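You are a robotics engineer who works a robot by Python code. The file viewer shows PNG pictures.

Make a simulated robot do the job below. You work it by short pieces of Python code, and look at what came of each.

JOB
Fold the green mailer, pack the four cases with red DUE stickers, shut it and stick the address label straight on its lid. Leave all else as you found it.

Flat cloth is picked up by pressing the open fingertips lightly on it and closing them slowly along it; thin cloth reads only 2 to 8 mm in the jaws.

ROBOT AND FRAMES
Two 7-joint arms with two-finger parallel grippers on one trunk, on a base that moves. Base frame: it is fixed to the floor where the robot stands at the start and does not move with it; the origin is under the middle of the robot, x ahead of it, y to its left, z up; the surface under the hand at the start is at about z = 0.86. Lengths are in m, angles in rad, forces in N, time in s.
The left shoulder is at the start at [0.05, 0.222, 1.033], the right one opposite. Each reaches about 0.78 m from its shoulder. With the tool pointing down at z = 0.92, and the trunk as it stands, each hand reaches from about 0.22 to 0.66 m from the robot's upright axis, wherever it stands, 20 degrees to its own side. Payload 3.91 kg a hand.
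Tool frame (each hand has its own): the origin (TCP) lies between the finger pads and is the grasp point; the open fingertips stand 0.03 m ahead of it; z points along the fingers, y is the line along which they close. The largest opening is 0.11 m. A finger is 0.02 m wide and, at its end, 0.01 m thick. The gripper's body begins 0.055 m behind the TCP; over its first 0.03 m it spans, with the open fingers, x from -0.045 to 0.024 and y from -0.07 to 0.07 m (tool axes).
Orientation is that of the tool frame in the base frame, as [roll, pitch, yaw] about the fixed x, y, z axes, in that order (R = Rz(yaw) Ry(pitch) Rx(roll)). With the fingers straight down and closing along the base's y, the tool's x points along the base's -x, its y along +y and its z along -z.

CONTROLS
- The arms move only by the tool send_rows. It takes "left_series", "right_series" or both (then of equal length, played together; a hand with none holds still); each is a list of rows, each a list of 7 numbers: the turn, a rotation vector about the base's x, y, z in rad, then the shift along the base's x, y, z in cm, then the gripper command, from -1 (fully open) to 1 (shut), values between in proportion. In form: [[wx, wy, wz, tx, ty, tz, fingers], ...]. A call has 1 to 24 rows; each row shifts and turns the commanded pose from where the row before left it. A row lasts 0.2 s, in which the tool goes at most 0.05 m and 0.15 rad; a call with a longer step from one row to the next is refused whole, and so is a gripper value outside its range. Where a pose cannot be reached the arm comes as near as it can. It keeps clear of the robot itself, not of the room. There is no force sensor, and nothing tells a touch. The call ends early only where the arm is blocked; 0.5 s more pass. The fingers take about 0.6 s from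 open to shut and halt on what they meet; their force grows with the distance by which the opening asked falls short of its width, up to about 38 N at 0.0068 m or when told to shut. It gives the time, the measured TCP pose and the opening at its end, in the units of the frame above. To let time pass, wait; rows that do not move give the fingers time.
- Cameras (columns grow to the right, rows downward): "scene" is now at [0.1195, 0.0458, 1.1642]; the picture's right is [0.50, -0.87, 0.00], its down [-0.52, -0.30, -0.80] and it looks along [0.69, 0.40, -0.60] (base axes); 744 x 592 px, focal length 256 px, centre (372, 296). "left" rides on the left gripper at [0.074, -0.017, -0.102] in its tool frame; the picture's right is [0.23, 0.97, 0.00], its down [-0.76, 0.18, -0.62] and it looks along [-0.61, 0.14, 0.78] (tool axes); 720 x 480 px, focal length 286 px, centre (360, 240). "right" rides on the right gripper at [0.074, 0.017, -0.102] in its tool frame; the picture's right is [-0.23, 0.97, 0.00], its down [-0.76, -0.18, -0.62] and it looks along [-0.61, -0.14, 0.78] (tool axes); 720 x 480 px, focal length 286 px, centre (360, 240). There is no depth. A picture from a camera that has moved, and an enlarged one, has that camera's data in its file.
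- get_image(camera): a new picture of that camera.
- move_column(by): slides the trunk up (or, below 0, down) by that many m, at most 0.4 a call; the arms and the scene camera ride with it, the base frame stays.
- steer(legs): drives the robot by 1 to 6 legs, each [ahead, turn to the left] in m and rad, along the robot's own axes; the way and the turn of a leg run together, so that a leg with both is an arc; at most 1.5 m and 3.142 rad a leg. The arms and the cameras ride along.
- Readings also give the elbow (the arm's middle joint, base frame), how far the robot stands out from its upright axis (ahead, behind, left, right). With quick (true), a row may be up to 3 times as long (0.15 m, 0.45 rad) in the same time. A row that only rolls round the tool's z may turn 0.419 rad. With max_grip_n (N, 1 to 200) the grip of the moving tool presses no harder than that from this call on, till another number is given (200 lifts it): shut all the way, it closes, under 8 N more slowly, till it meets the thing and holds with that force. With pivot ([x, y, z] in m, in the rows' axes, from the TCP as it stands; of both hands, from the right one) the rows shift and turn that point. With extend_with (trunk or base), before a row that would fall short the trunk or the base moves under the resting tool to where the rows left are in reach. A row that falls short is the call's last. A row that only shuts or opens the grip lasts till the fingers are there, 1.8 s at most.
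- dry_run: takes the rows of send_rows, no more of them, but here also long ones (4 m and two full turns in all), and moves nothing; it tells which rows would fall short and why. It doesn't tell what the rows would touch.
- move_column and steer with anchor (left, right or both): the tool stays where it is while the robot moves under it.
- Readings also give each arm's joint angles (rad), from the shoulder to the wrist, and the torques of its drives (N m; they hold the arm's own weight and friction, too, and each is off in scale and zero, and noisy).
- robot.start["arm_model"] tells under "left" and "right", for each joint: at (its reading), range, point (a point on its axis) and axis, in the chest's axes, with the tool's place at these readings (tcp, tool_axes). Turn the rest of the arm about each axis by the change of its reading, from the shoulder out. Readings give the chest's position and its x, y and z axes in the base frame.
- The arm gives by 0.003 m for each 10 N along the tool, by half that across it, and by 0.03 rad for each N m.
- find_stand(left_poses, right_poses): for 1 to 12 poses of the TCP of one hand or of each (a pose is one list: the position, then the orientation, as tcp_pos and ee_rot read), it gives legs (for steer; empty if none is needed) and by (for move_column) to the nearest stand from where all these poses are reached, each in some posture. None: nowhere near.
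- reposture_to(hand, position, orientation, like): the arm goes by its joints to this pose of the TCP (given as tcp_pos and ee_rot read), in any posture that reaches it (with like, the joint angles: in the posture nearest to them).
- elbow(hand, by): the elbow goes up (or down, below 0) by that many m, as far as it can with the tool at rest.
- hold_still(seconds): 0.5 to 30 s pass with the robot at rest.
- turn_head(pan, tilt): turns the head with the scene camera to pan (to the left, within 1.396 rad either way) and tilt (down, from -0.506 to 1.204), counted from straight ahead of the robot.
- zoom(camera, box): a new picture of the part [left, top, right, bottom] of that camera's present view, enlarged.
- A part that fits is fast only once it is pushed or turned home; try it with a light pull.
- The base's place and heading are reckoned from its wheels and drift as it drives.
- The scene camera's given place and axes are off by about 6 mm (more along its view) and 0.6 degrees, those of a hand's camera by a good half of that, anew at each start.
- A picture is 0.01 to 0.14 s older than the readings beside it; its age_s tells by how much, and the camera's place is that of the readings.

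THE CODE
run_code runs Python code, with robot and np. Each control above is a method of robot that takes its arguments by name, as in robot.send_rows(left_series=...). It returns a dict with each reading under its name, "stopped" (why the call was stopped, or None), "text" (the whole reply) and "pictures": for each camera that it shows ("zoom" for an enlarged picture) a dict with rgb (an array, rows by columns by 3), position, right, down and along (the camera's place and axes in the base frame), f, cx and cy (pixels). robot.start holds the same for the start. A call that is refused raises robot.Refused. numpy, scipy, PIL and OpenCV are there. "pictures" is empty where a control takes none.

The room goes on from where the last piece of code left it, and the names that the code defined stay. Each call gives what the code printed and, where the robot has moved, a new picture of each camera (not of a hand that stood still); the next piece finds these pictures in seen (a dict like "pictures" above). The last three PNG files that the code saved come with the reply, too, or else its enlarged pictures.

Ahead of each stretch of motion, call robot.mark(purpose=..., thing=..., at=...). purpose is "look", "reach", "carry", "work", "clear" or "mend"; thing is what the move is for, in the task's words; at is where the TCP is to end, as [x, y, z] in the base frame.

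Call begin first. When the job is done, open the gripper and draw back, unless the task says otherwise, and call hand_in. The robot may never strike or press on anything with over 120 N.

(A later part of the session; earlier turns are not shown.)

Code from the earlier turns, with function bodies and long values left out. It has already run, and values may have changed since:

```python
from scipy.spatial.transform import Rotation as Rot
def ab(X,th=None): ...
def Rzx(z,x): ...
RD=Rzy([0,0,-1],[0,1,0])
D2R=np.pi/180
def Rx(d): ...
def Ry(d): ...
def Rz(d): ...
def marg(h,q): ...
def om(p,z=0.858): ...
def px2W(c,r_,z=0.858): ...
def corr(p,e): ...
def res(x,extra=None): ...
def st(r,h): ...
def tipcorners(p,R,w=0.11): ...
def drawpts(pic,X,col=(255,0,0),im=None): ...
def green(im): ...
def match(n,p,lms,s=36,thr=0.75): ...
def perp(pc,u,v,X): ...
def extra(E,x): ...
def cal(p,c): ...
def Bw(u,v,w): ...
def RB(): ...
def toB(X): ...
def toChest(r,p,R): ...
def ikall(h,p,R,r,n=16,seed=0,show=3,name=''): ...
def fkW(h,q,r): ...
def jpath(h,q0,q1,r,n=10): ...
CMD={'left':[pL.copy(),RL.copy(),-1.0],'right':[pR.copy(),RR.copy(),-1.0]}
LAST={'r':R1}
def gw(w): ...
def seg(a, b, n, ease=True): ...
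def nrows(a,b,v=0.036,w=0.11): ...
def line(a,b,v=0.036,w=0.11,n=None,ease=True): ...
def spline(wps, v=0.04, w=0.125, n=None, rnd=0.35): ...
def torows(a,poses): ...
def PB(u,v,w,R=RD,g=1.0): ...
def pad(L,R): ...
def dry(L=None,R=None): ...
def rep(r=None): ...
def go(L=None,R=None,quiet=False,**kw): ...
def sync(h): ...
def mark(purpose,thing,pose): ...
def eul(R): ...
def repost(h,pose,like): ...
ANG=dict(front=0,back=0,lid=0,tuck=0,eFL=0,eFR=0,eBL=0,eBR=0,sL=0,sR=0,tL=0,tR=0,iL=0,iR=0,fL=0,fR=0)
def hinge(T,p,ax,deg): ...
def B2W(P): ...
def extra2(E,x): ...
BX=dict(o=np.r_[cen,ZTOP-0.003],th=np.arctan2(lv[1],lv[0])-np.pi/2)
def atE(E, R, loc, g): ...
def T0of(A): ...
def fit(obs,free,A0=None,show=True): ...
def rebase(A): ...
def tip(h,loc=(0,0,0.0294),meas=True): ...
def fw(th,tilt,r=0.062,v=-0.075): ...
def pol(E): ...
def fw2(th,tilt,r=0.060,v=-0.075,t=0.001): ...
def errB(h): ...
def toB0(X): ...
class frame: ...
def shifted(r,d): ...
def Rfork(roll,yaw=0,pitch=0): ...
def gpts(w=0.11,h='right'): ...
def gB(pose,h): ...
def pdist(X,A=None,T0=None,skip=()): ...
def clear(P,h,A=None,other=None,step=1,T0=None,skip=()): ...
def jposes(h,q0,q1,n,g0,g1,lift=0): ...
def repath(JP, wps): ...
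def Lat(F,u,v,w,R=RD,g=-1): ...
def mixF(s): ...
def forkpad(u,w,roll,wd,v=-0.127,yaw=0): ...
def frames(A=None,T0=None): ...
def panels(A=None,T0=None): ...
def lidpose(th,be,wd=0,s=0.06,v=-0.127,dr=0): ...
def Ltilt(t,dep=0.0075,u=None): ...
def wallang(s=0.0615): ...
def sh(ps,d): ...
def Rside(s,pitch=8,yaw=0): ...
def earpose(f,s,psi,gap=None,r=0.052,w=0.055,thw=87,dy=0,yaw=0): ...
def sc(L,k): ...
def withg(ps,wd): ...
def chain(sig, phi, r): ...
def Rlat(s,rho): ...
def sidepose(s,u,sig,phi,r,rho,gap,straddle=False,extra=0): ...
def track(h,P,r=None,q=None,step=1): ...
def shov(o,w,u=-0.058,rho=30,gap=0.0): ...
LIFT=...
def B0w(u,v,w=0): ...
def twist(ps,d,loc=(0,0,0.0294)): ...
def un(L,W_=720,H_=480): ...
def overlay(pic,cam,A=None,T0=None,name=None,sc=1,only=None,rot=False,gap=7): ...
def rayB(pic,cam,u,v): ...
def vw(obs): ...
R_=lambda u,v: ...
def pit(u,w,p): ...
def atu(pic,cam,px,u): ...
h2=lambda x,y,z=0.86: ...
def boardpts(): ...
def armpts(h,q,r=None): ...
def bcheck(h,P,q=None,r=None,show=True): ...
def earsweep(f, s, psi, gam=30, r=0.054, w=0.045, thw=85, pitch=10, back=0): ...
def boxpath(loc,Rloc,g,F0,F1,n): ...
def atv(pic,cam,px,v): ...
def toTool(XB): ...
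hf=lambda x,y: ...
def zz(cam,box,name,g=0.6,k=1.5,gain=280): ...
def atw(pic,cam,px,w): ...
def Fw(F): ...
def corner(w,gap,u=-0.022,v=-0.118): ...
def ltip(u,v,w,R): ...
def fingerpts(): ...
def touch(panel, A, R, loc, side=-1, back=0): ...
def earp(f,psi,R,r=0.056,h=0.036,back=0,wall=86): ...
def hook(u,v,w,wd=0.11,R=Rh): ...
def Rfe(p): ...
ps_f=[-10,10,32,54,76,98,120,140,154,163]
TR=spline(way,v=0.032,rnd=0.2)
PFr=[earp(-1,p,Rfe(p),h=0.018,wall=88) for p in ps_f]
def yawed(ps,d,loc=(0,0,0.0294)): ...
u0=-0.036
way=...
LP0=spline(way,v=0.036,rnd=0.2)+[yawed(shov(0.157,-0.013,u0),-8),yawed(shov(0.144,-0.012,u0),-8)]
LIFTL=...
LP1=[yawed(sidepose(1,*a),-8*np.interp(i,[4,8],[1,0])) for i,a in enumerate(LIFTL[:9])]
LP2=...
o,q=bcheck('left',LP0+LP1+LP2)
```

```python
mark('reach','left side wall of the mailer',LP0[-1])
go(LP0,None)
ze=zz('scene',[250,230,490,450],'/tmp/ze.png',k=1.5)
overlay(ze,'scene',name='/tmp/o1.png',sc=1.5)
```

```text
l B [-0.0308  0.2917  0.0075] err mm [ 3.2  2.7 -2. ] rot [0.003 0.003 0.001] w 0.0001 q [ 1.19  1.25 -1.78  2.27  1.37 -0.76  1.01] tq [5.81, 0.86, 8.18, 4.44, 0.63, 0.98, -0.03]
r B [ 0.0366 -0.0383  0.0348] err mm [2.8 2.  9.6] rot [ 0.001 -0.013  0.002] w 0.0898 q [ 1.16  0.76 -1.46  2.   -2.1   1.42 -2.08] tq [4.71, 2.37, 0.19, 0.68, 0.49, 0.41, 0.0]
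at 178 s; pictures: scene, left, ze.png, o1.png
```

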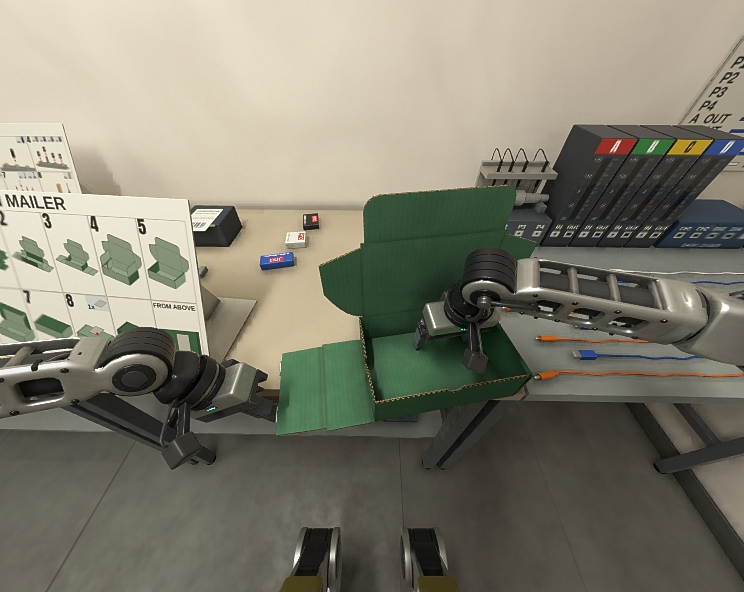

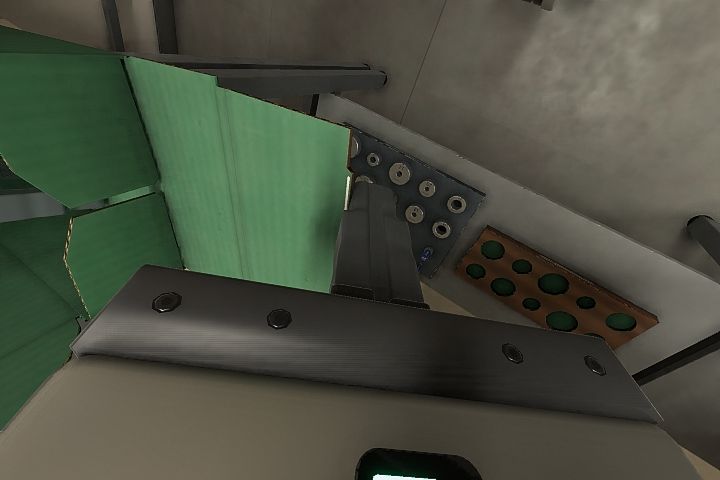

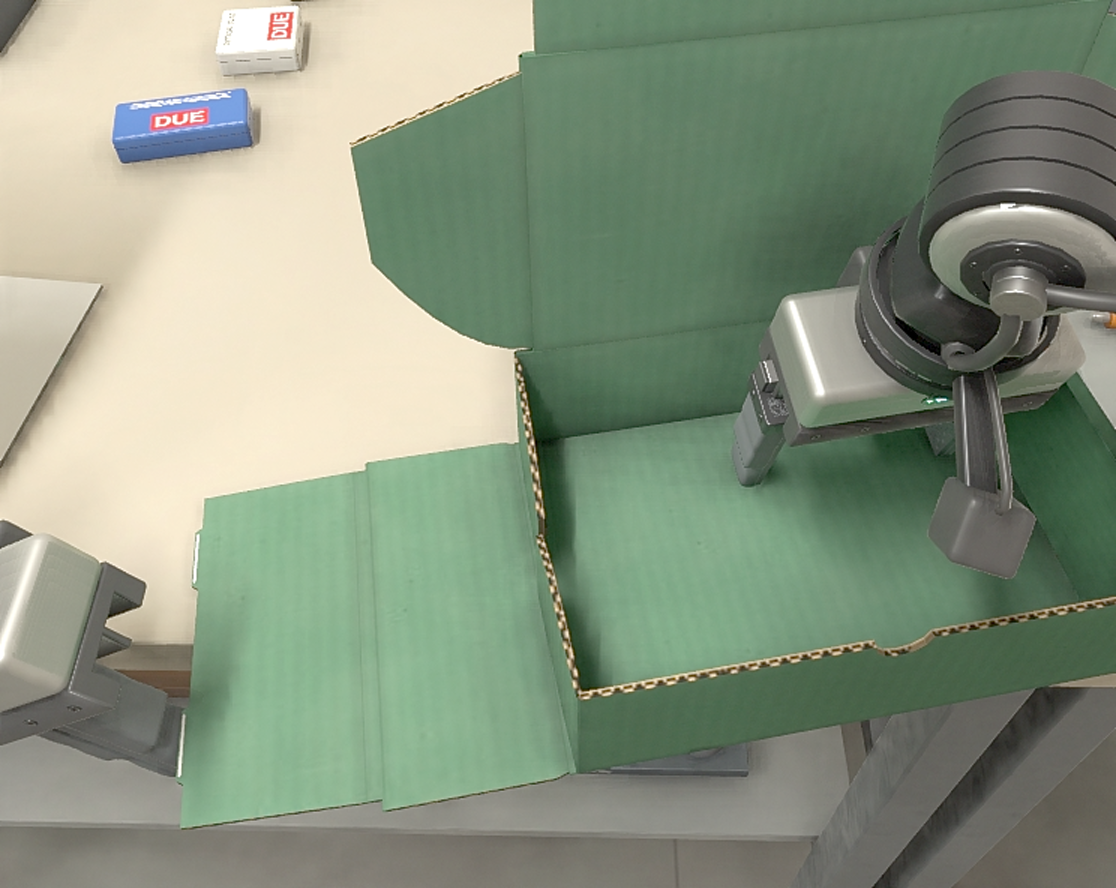

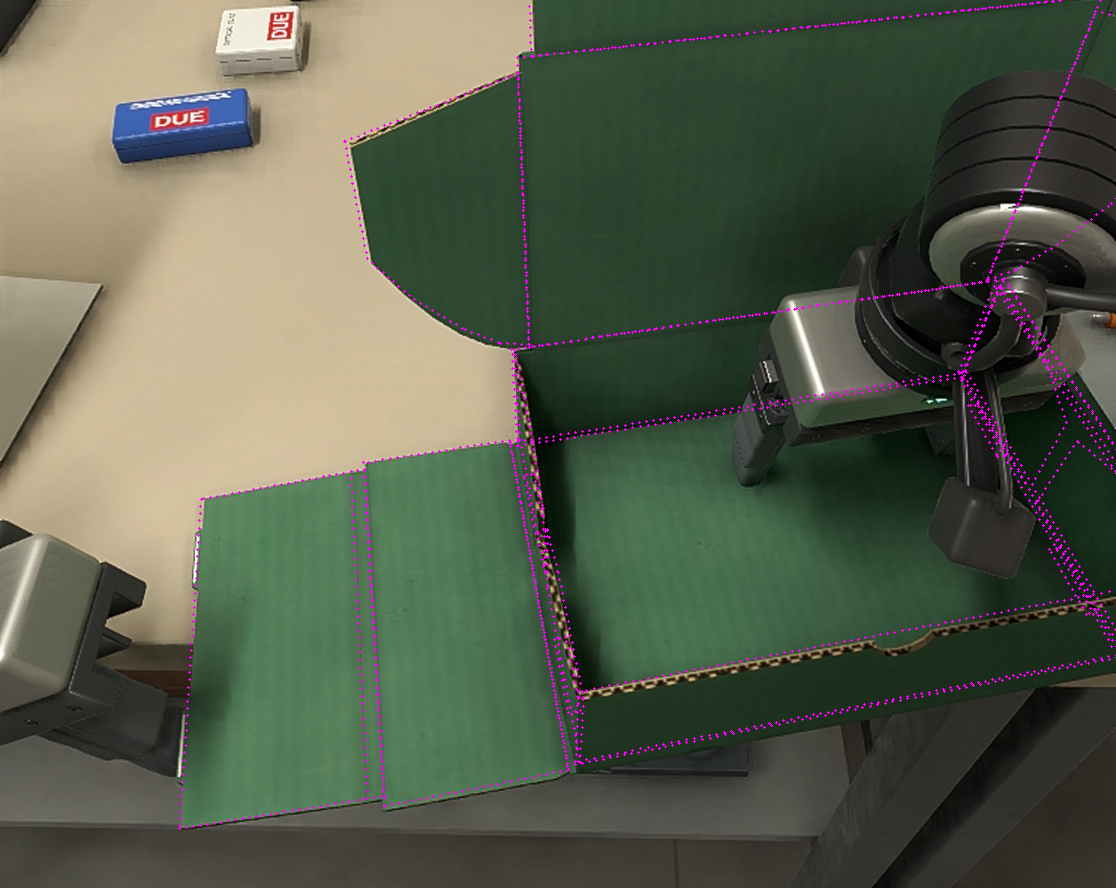

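```python
mark('work','left side wall of the mailer',LP1[-1])
go(LP1,None)
ze=zz('scene',[250,230,490,450],'/tmp/ze.png',k=1.5)
overlay(ze,'scene',dict(sL=88,tL=24,iL=24),name='/tmp/o1.png',sc=1.5,only=['sL','tL','iL'])
pr=robot.get_image(camera='right')['pictures']['right']; overlay(pr,'right',dict(sL=88,tL=24,iL=24),name='/tmp/o2.png',sc=1.3,only=['sL','tL','iL','eBL'])
```

```text
l B [-0.015   0.134   0.1342] err mm [-0.   0.3 -0.7] rot [-0.002 -0.001 -0.004] w 0.0743 q [ 1.58  0.6  -1.61  2.18  1.48 -1.18  1.79] tq [8.19, 0.3, 9.39, -0.3, -0.29, 0.34, 0.05]
r B [ 0.0365 -0.0379  0.0338] err mm [2.7 2.3 8.6] rot [ 0.001 -0.015  0.002] w 0.0898 q [ 1.17  0.77 -1.45  2.01 -2.1   1.43 -2.08] tq [4.47, 1.98, 0.28, 0.28, 0.67, 0.39, -0.07]
at 180 s; pictures: scene, left, ze.png, o1.png, o2.png
```

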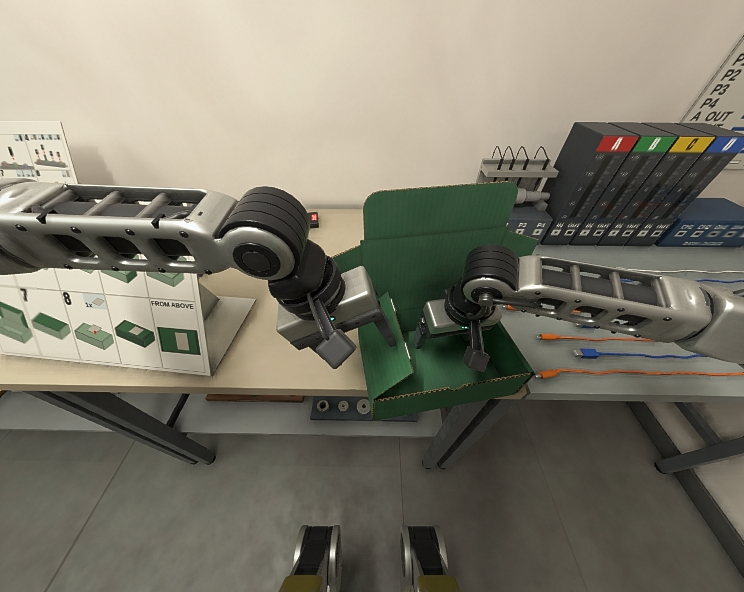

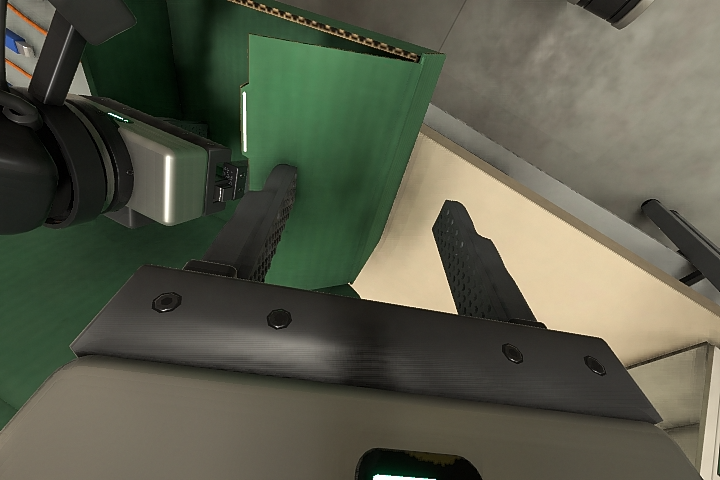

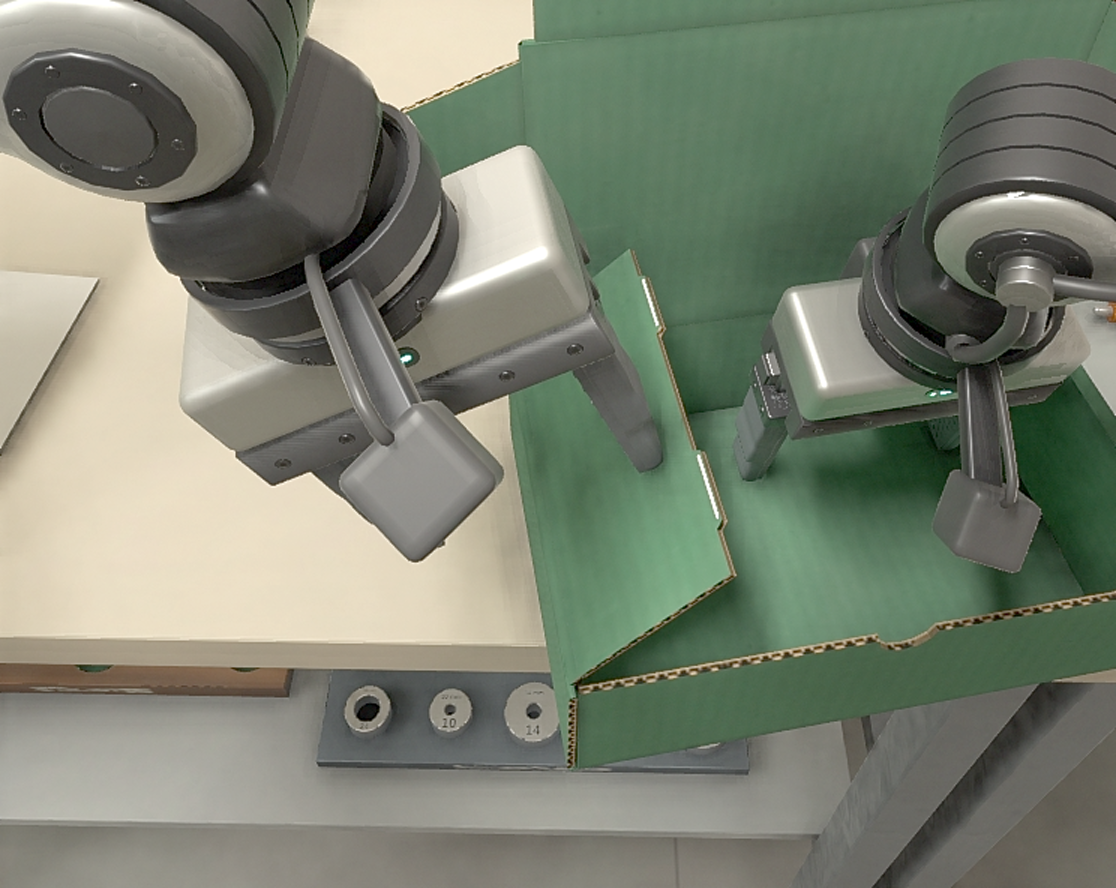

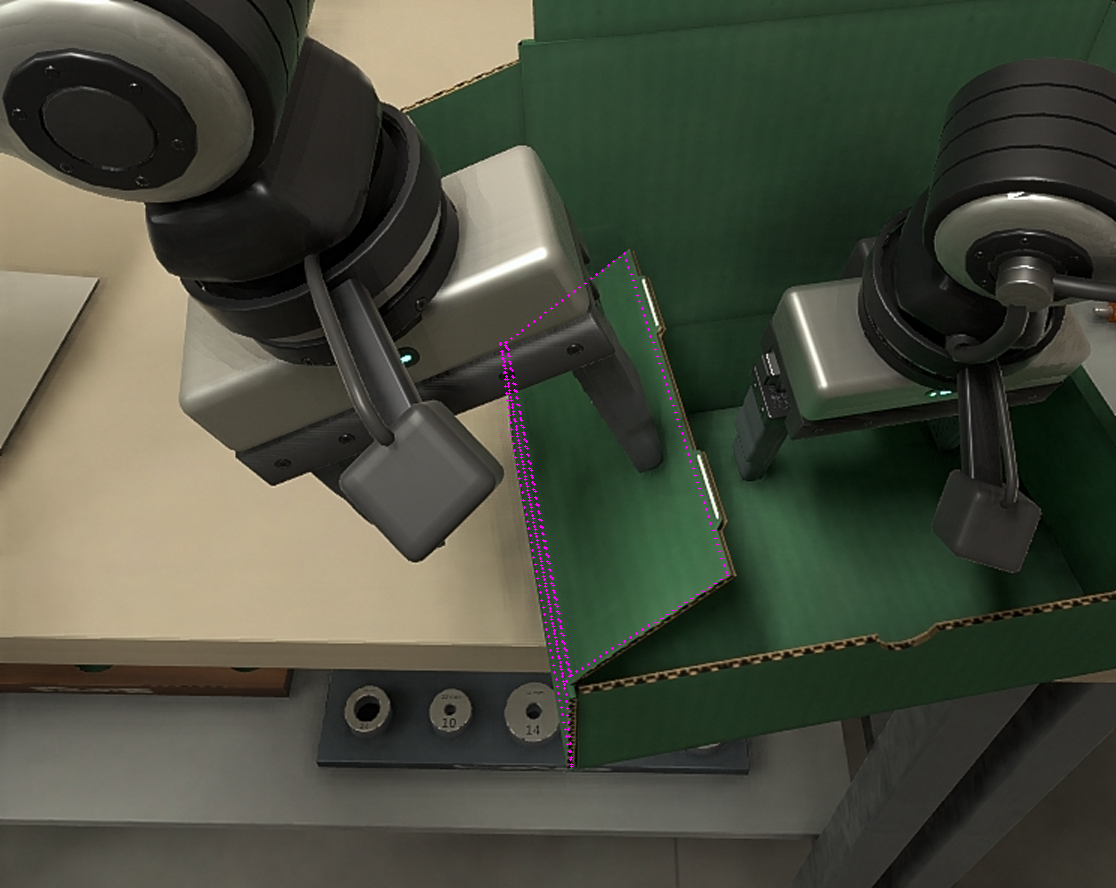

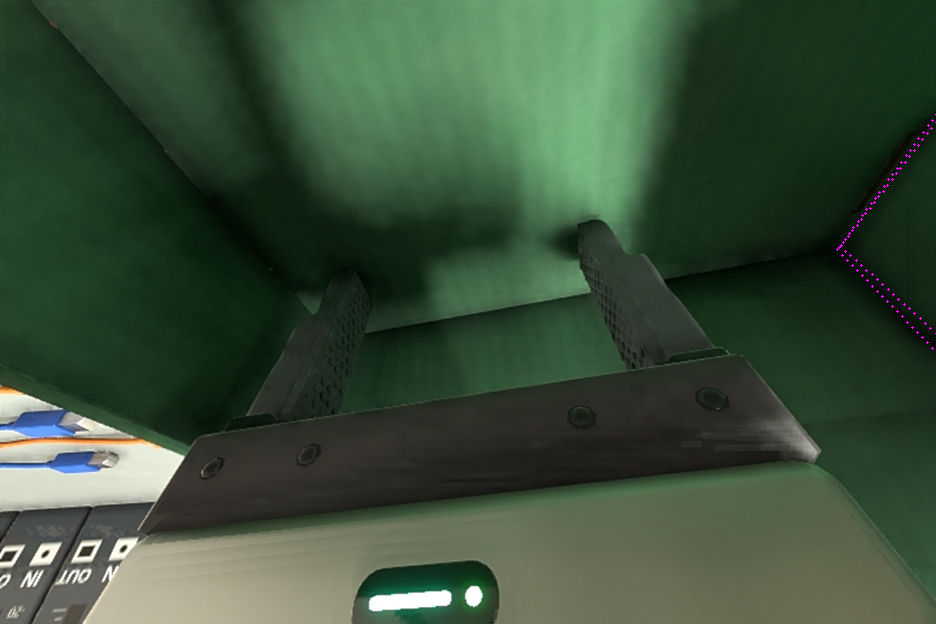

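```python
mark('work','left inner wall of the mailer',LP2[-1])
go(LP2,None)
ze=zz('scene',[310,280,490,440],'/tmp/ze.png',k=1.5)
zl=zz('left',[240,0,520,240],'/tmp/zl.png',k=1.5)
zr=zz('right',[560,40,720,280],'/tmp/zr.png',k=1.5)
```

```text
l B [-0.0134  0.1138  0.0547] err mm [ 1.6 -1.7 -0.5] rot [-0.002  0.    -0.003] w 0.0359 q [ 1.53  0.27 -1.79  1.9   1.46 -1.36  1.83] tq [9.33, -0.16, 7.87, 1.79, 0.46, -0.32, 0.06]
r B [ 0.0365 -0.0379  0.0338] err mm [2.7 2.3 8.6] rot [ 0.002 -0.015  0.002] w 0.0898 q [ 1.16  0.77 -1.46  2.   -2.1   1.43 -2.08] tq [4.73, 2.31, 0.08, 0.23, 0.55, 0.52, -0.07]
at 183 s; pictures: scene, left, ze.png, zl.png, zr.png
```

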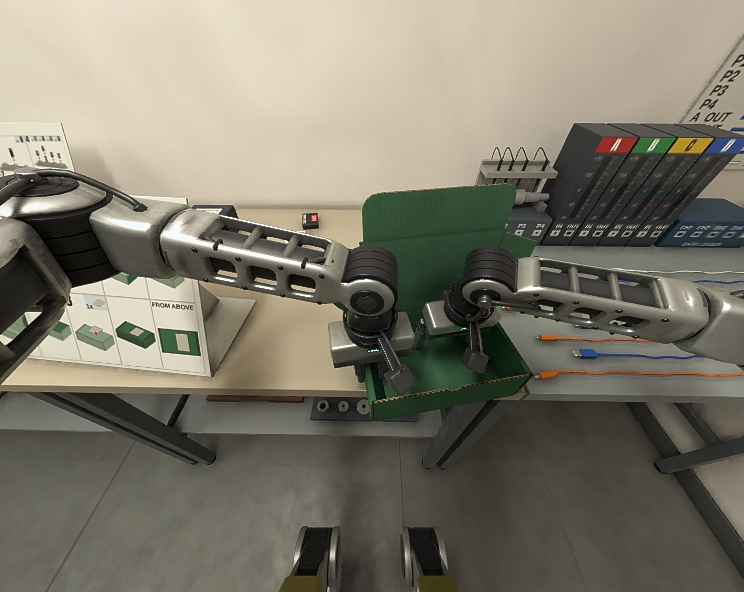

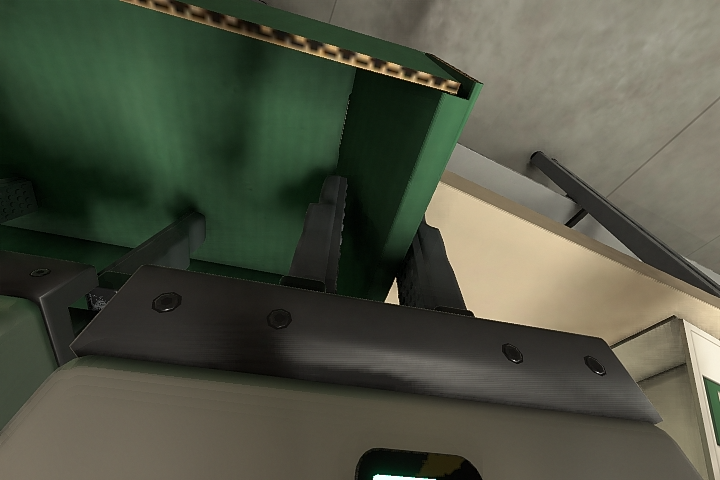

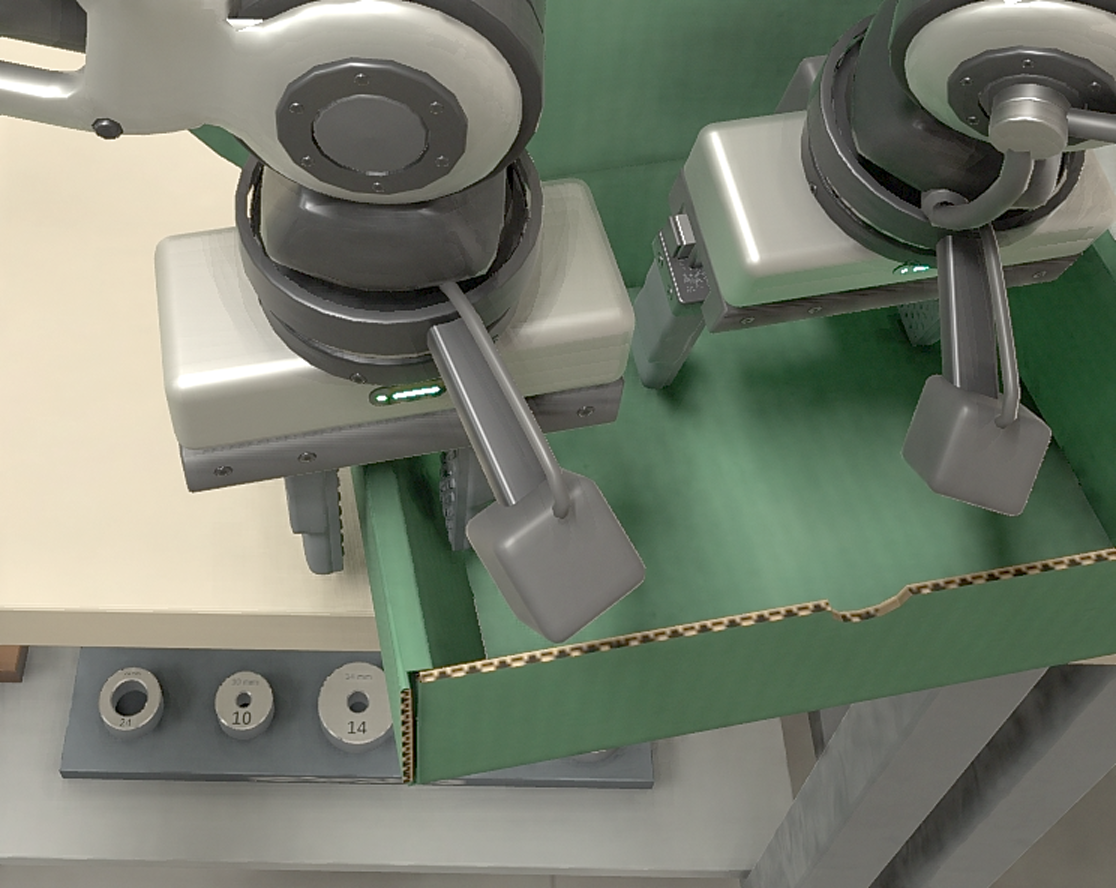

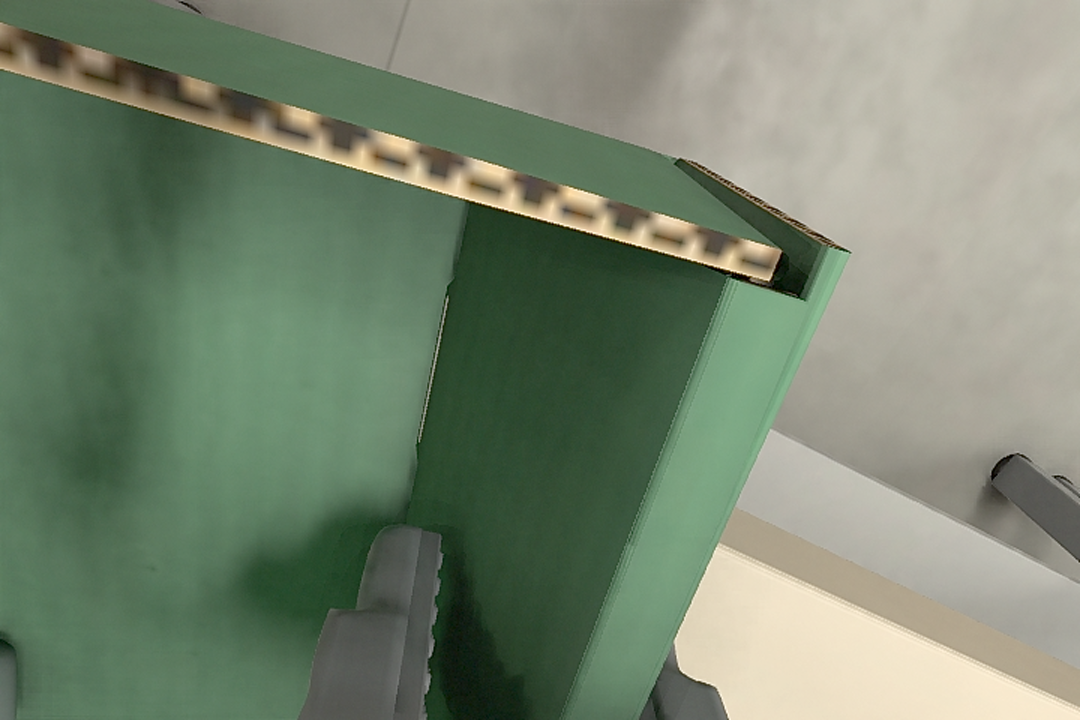

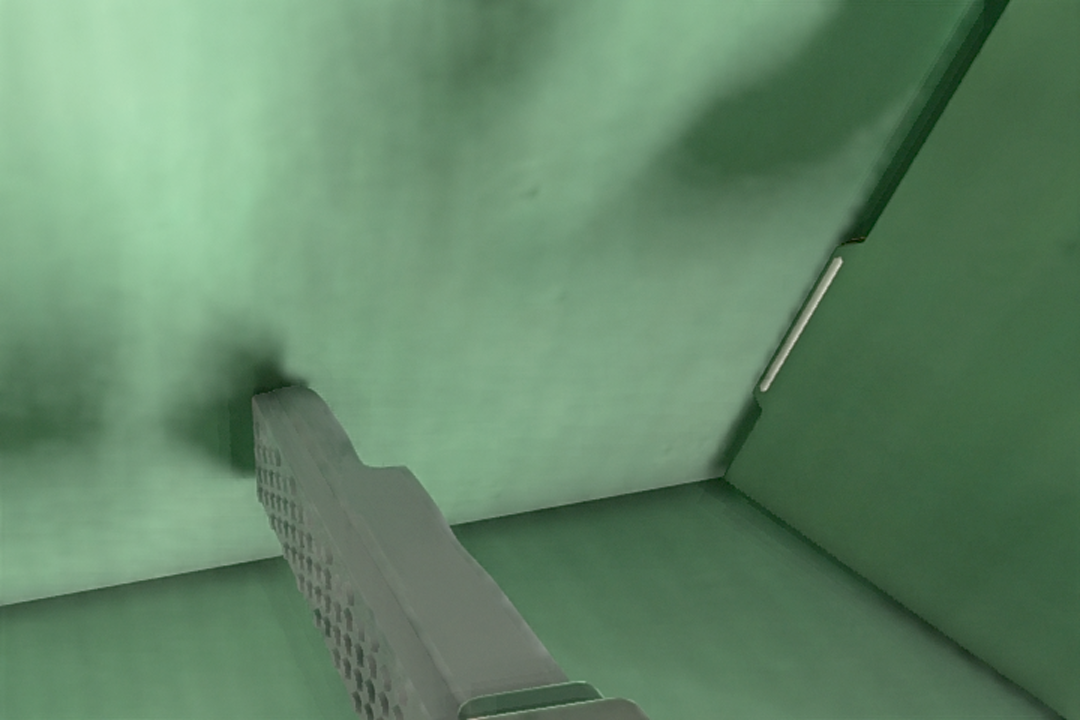

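```python
ANG.update(sL=90,tL=80,iL=100)
def pitL(u,v,w,p,wd): return PB(u,v,w,Ry(p)@RD,gw(wd))
LP=[pitL(-0.021,0.1170,0.0545,5,0.019),pitL(-0.029,0.1180,0.0535,11,0.015),pitL(-0.037,0.1190,0.052,17,0.012),pitL(-0.044,0.1200,0.050,22,0.008),pitL(-0.047,0.1203,0.048,25,0.0)]
LP+=[LP[-1]]*2
clear(LP,'left',skip=('sL','tL','iL','eFL','eBL','base'),other=[sh(CMD['right'],(0.003,0.002,0.009))])
mark('work','left inner wall of the mailer',LP[-1])
go(LP,None,max_grip_n=14)
zl=zz('left',[280,0,520,240],'/tmp/zl.png',k=1.5)
zr=zz('right',[620,60,720,220],'/tmp/zr.png',k=1.5)
```

```text
0 [-0.021  0.117  0.054] minw 0.024 (0.042, 'tuck', array([0.043, 0.117, 0.27 ])) hand 0.020
1 [-0.029  0.118  0.053] minw 0.023 (0.029, 'tuck', array([0.057, 0.118, 0.261])) hand 0.021
2 [-0.037  0.119  0.052] minw 0.021 (0.018, 'tuck', array([0.07 , 0.119, 0.249])) hand 0.022
3 [-0.044  0.12   0.05 ] minw 0.019 (0.012, 'lid', array([0.08 , 0.12 , 0.237])) hand 0.020
4 [-0.047  0.12   0.048] minw 0.017 (0.008, 'fL', array([0.087, 0.12 , 0.228])) hand 0.019
5 [-0.047  0.12   0.048] minw 0.017 (0.008, 'fL', array([0.087, 0.12 , 0.228])) hand 0.019
6 [-0.047  0.12   0.048] minw 0.017 (0.008, 'fL', array([0.087, 0.12 , 0.228])) hand 0.019
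l B [-0.0386  0.115   0.0554] err mm [ 8.4 -5.3  7.4] rot [-0.033 -0.018  0.011] w 0.0242 q [ 1.39  0.32 -1.68  1.74  1.8  -1.4   1.57] tq [4.83, -0.82, -1.41, 5.26, 2.41, -2.04, 0.02]
r B [ 0.0326 -0.0373  0.0341] err mm [-1.2  2.9  8.9] rot [ 0.002 -0.004  0.003] w 0.0888 q [ 1.16  0.76 -1.46  2.01 -2.09  1.44 -2.08] tq [6.7, 3.78, 1.29, -2.62, -0.99, 0.25, -0.12]
at 186 s; pictures: scene, right, left, zl.png, zr.png
```

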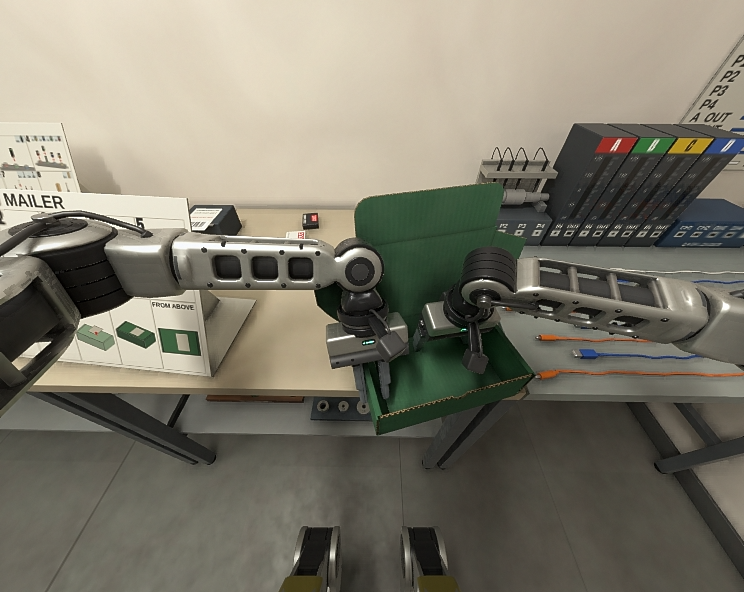

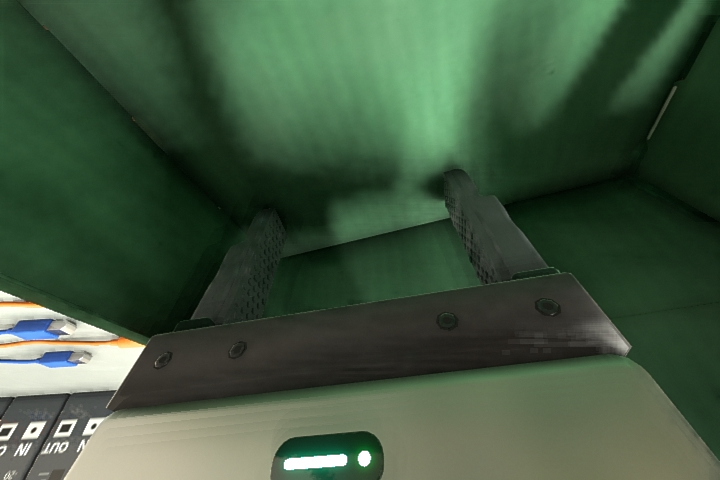

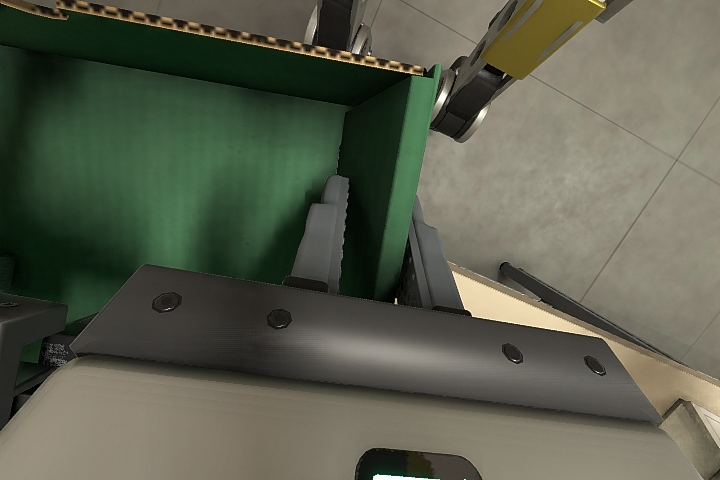

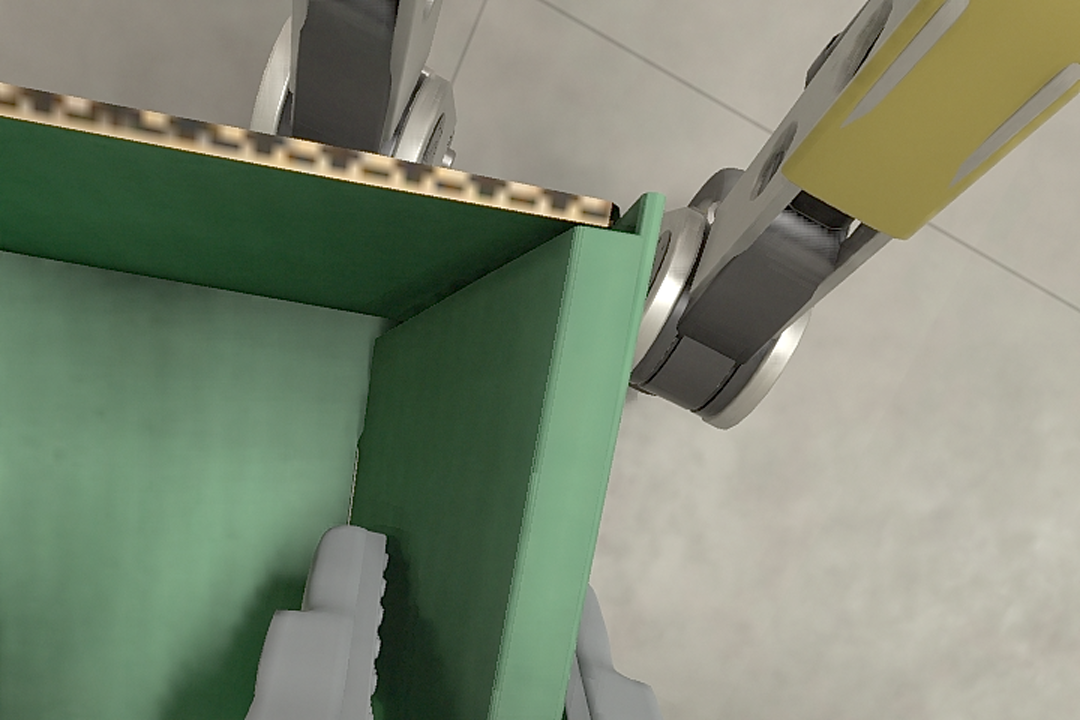

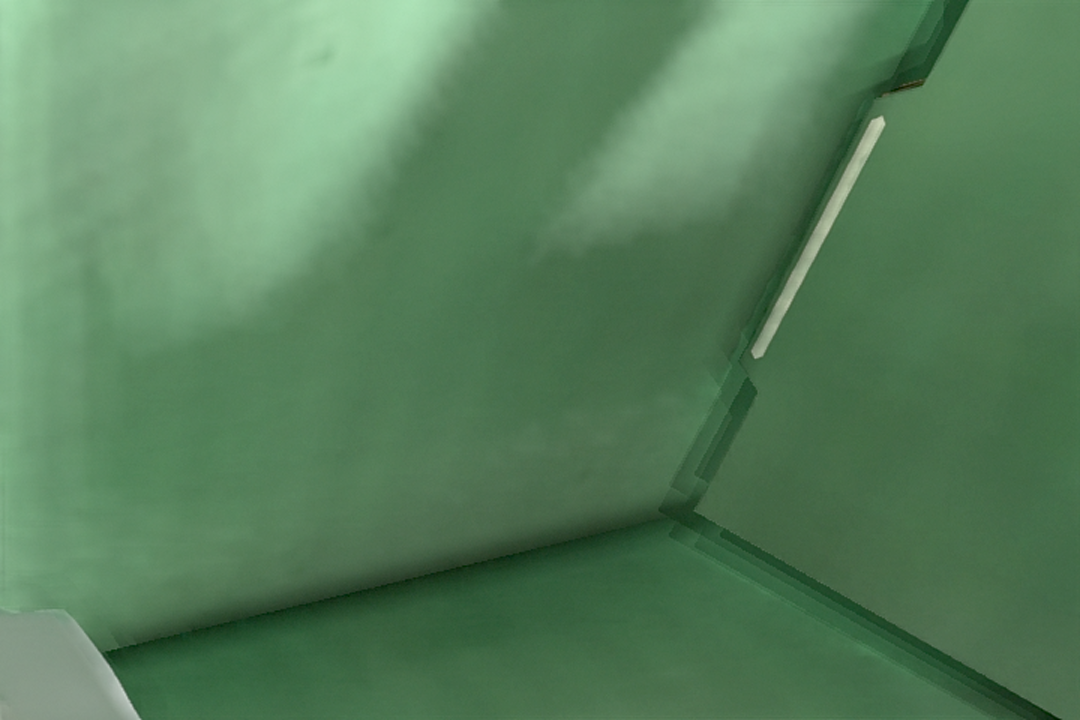

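```python
ze=zz('scene',[330,300,560,460],'/tmp/ze.png',k=1.5)
print(LAST['r']['text'][:700])
obs=[(seen['right'],'right',[('base',(0.058,-0.1145),(221,210)),('base',(0.026,-0.1145),(134,119)),('base',(-0.026,-0.1145),(46,22))]),
 (zl,'left',sc([('front',(-0.1525,0.12),(612,226)),('sL',(-0.08,0.1975,0.0015),(655,193))],1.5))]
A=fit(obs,['du','dv','yaw'],dict(front=90))
overlay(ze,'scene',A,T0of(A),name='/tmp/o1.png',sc=1.5)
```

```text
t: 185.5
left_tcp_pos: [0.3513, 0.2301, 0.9156]
left_ee_rot: [-3.105, -0.418, -2.692]
left_grip_width: 0.0242
left_joint angles: [1.389, 0.318, -1.679, 1.738, 1.796, -1.395, 1.569]
left_joint torques: [4.83, -0.82, -1.41, 5.26, 2.41, -2.04, 0.02]
left_elbow: [0.2917, 0.527, 1.1301]
right_tcp_pos: [0.4821, 0.1244, 0.8943]
right_ee_rot: [3.14, 0.213, -2.692]
right_grip_width: 0.0888
right_joint angles: [1.164, 0.763, -1.457, 2.007, -2.089, 1.435, -2.075]
right_joint torques: [6.7, 3.78, 1.29, -2.62, -0.99, 0.25, -0.12]
right_elbow: [0.4078, -0.1753, 1.0979]
left joints allow a turn about the tool's z of: [4.538, -1.92]
trunk travel left (down, up): [-0.426, 0.057]
robot x, y, heading: [0.0485,
{'du': -30.7, 'dv': -5.7, 'yaw': -3.5} res mm [15.2 20.2  4.9  1.2  0.9]
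at 186 s; pictures: ze.png, o1.png
```

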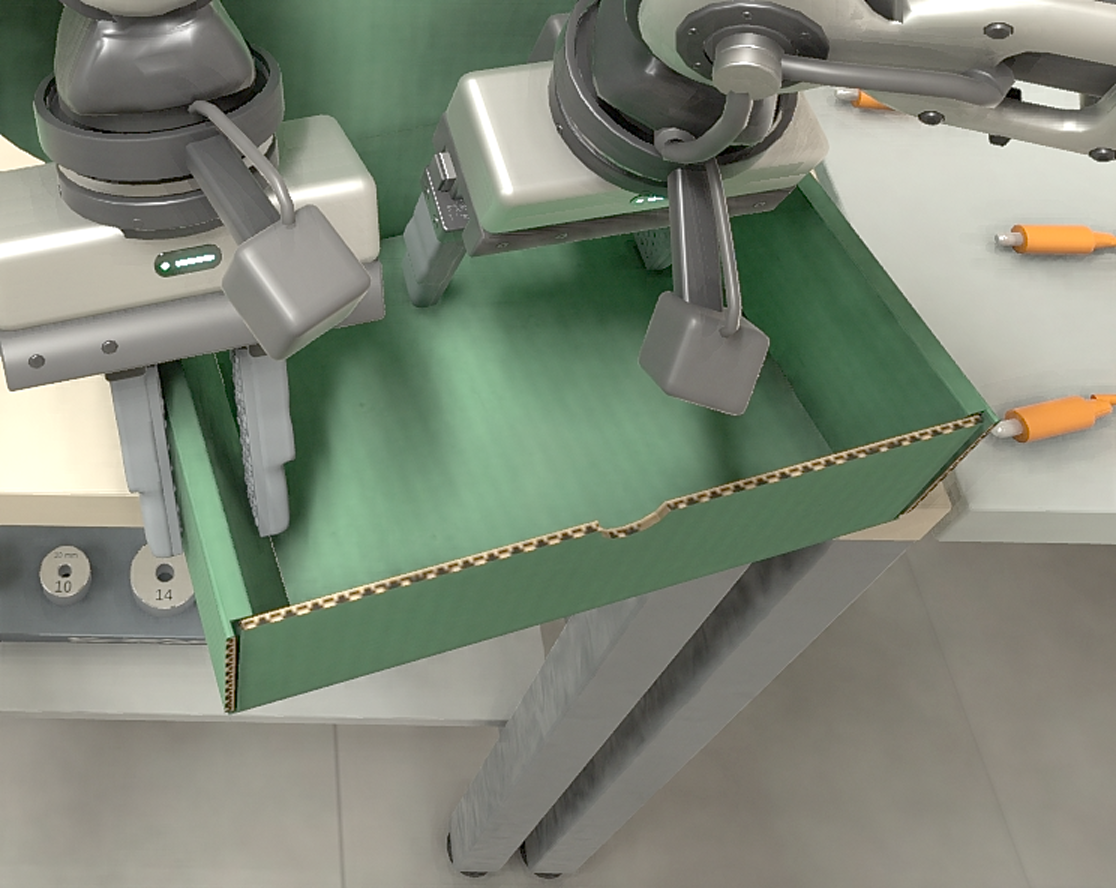

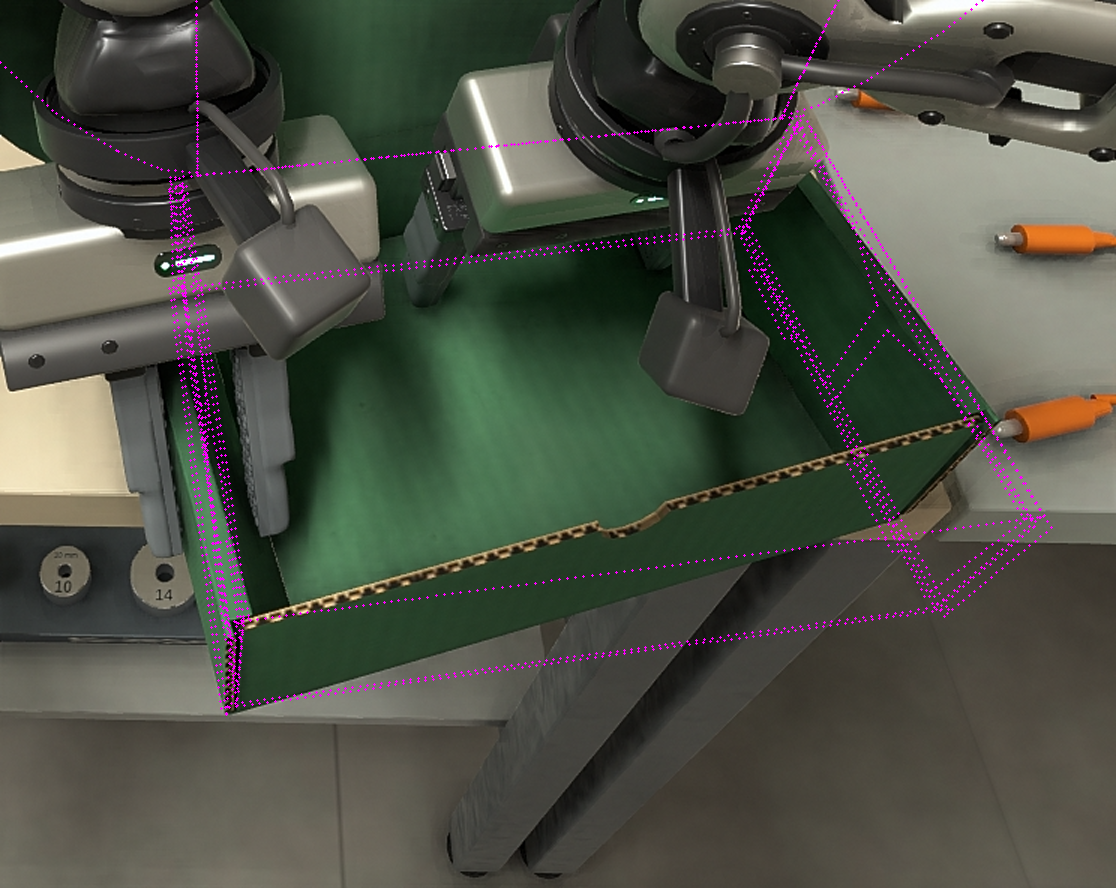

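```python
obs=[(ze,'scene',sc([('front',(-0.1525,-0.12),(983,415)),('front',(-0.1525,0.12),(241,622)),('base',(-0.08,0.125,0),(229,714)),('base',(-0.08,-0.122,0),(901,519))],1.5)),
 (zl,'left',sc([('front',(-0.1525,0.12),(612,226)),('sL',(-0.08,0.1975,0.0015),(655,193))],1.5))]
A=fit(obs,['du','dv','yaw','front'],dict(front=90)); rebase(A); rep(); print(ab(BX['o']),BX['th']/D2R)
overlay(ze,'scene',name='/tmp/o1.png',sc=1.5)
overlay(seen['left'],'left',name='/tmp/o2.png',sc=1.5)
overlay(zr,'right',name='/tmp/o3.png',sc=1.5)
print(np.round(Rot.from_matrix(RB().T@st(LAST['r'],'left')[1]@RD.T).as_rotvec()/D2R,1))
print(atw(zr,'right',(745/1.5,365/1.5),0.003),atw(zr,'right',(875/1.5,100/1.5),0.003))
```

```text
{'du': -14.3, 'dv': 2.3, 'yaw': 4.1, 'front': 89.8} res mm [0.9 1.1 1.4 2.7 1.6 1.9]
l B [-0.0163  0.1141  0.0554] err mm [ 8.  -5.9  7.4] rot [-0.035 -0.016  0.011] w 0.0242 q [ 1.39  0.32 -1.68  1.74  1.8  -1.4   1.57] tq [4.83, -0.82, -1.41, 5.26, 2.41, -2.04, 0.02]
r B [ 0.044  -0.0429  0.0341] err mm [-1.   3.   8.9] rot [ 0.001 -0.004  0.003] w 0.0888 q [ 1.16  0.76 -1.46  2.01 -2.09  1.44 -2.08] tq [6.7, 3.78, 1.29, -2.62, -0.99, 0.25, -0.12]
[0.4434 0.037  0.8602] 30.060645848100712
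[-1.2 24.  -3.8]
[0.0591 0.0977 0.003 ] [0.0313 0.097  0.003 ]
at 186 s; pictures: o1.png, o2.png, o3.png
```

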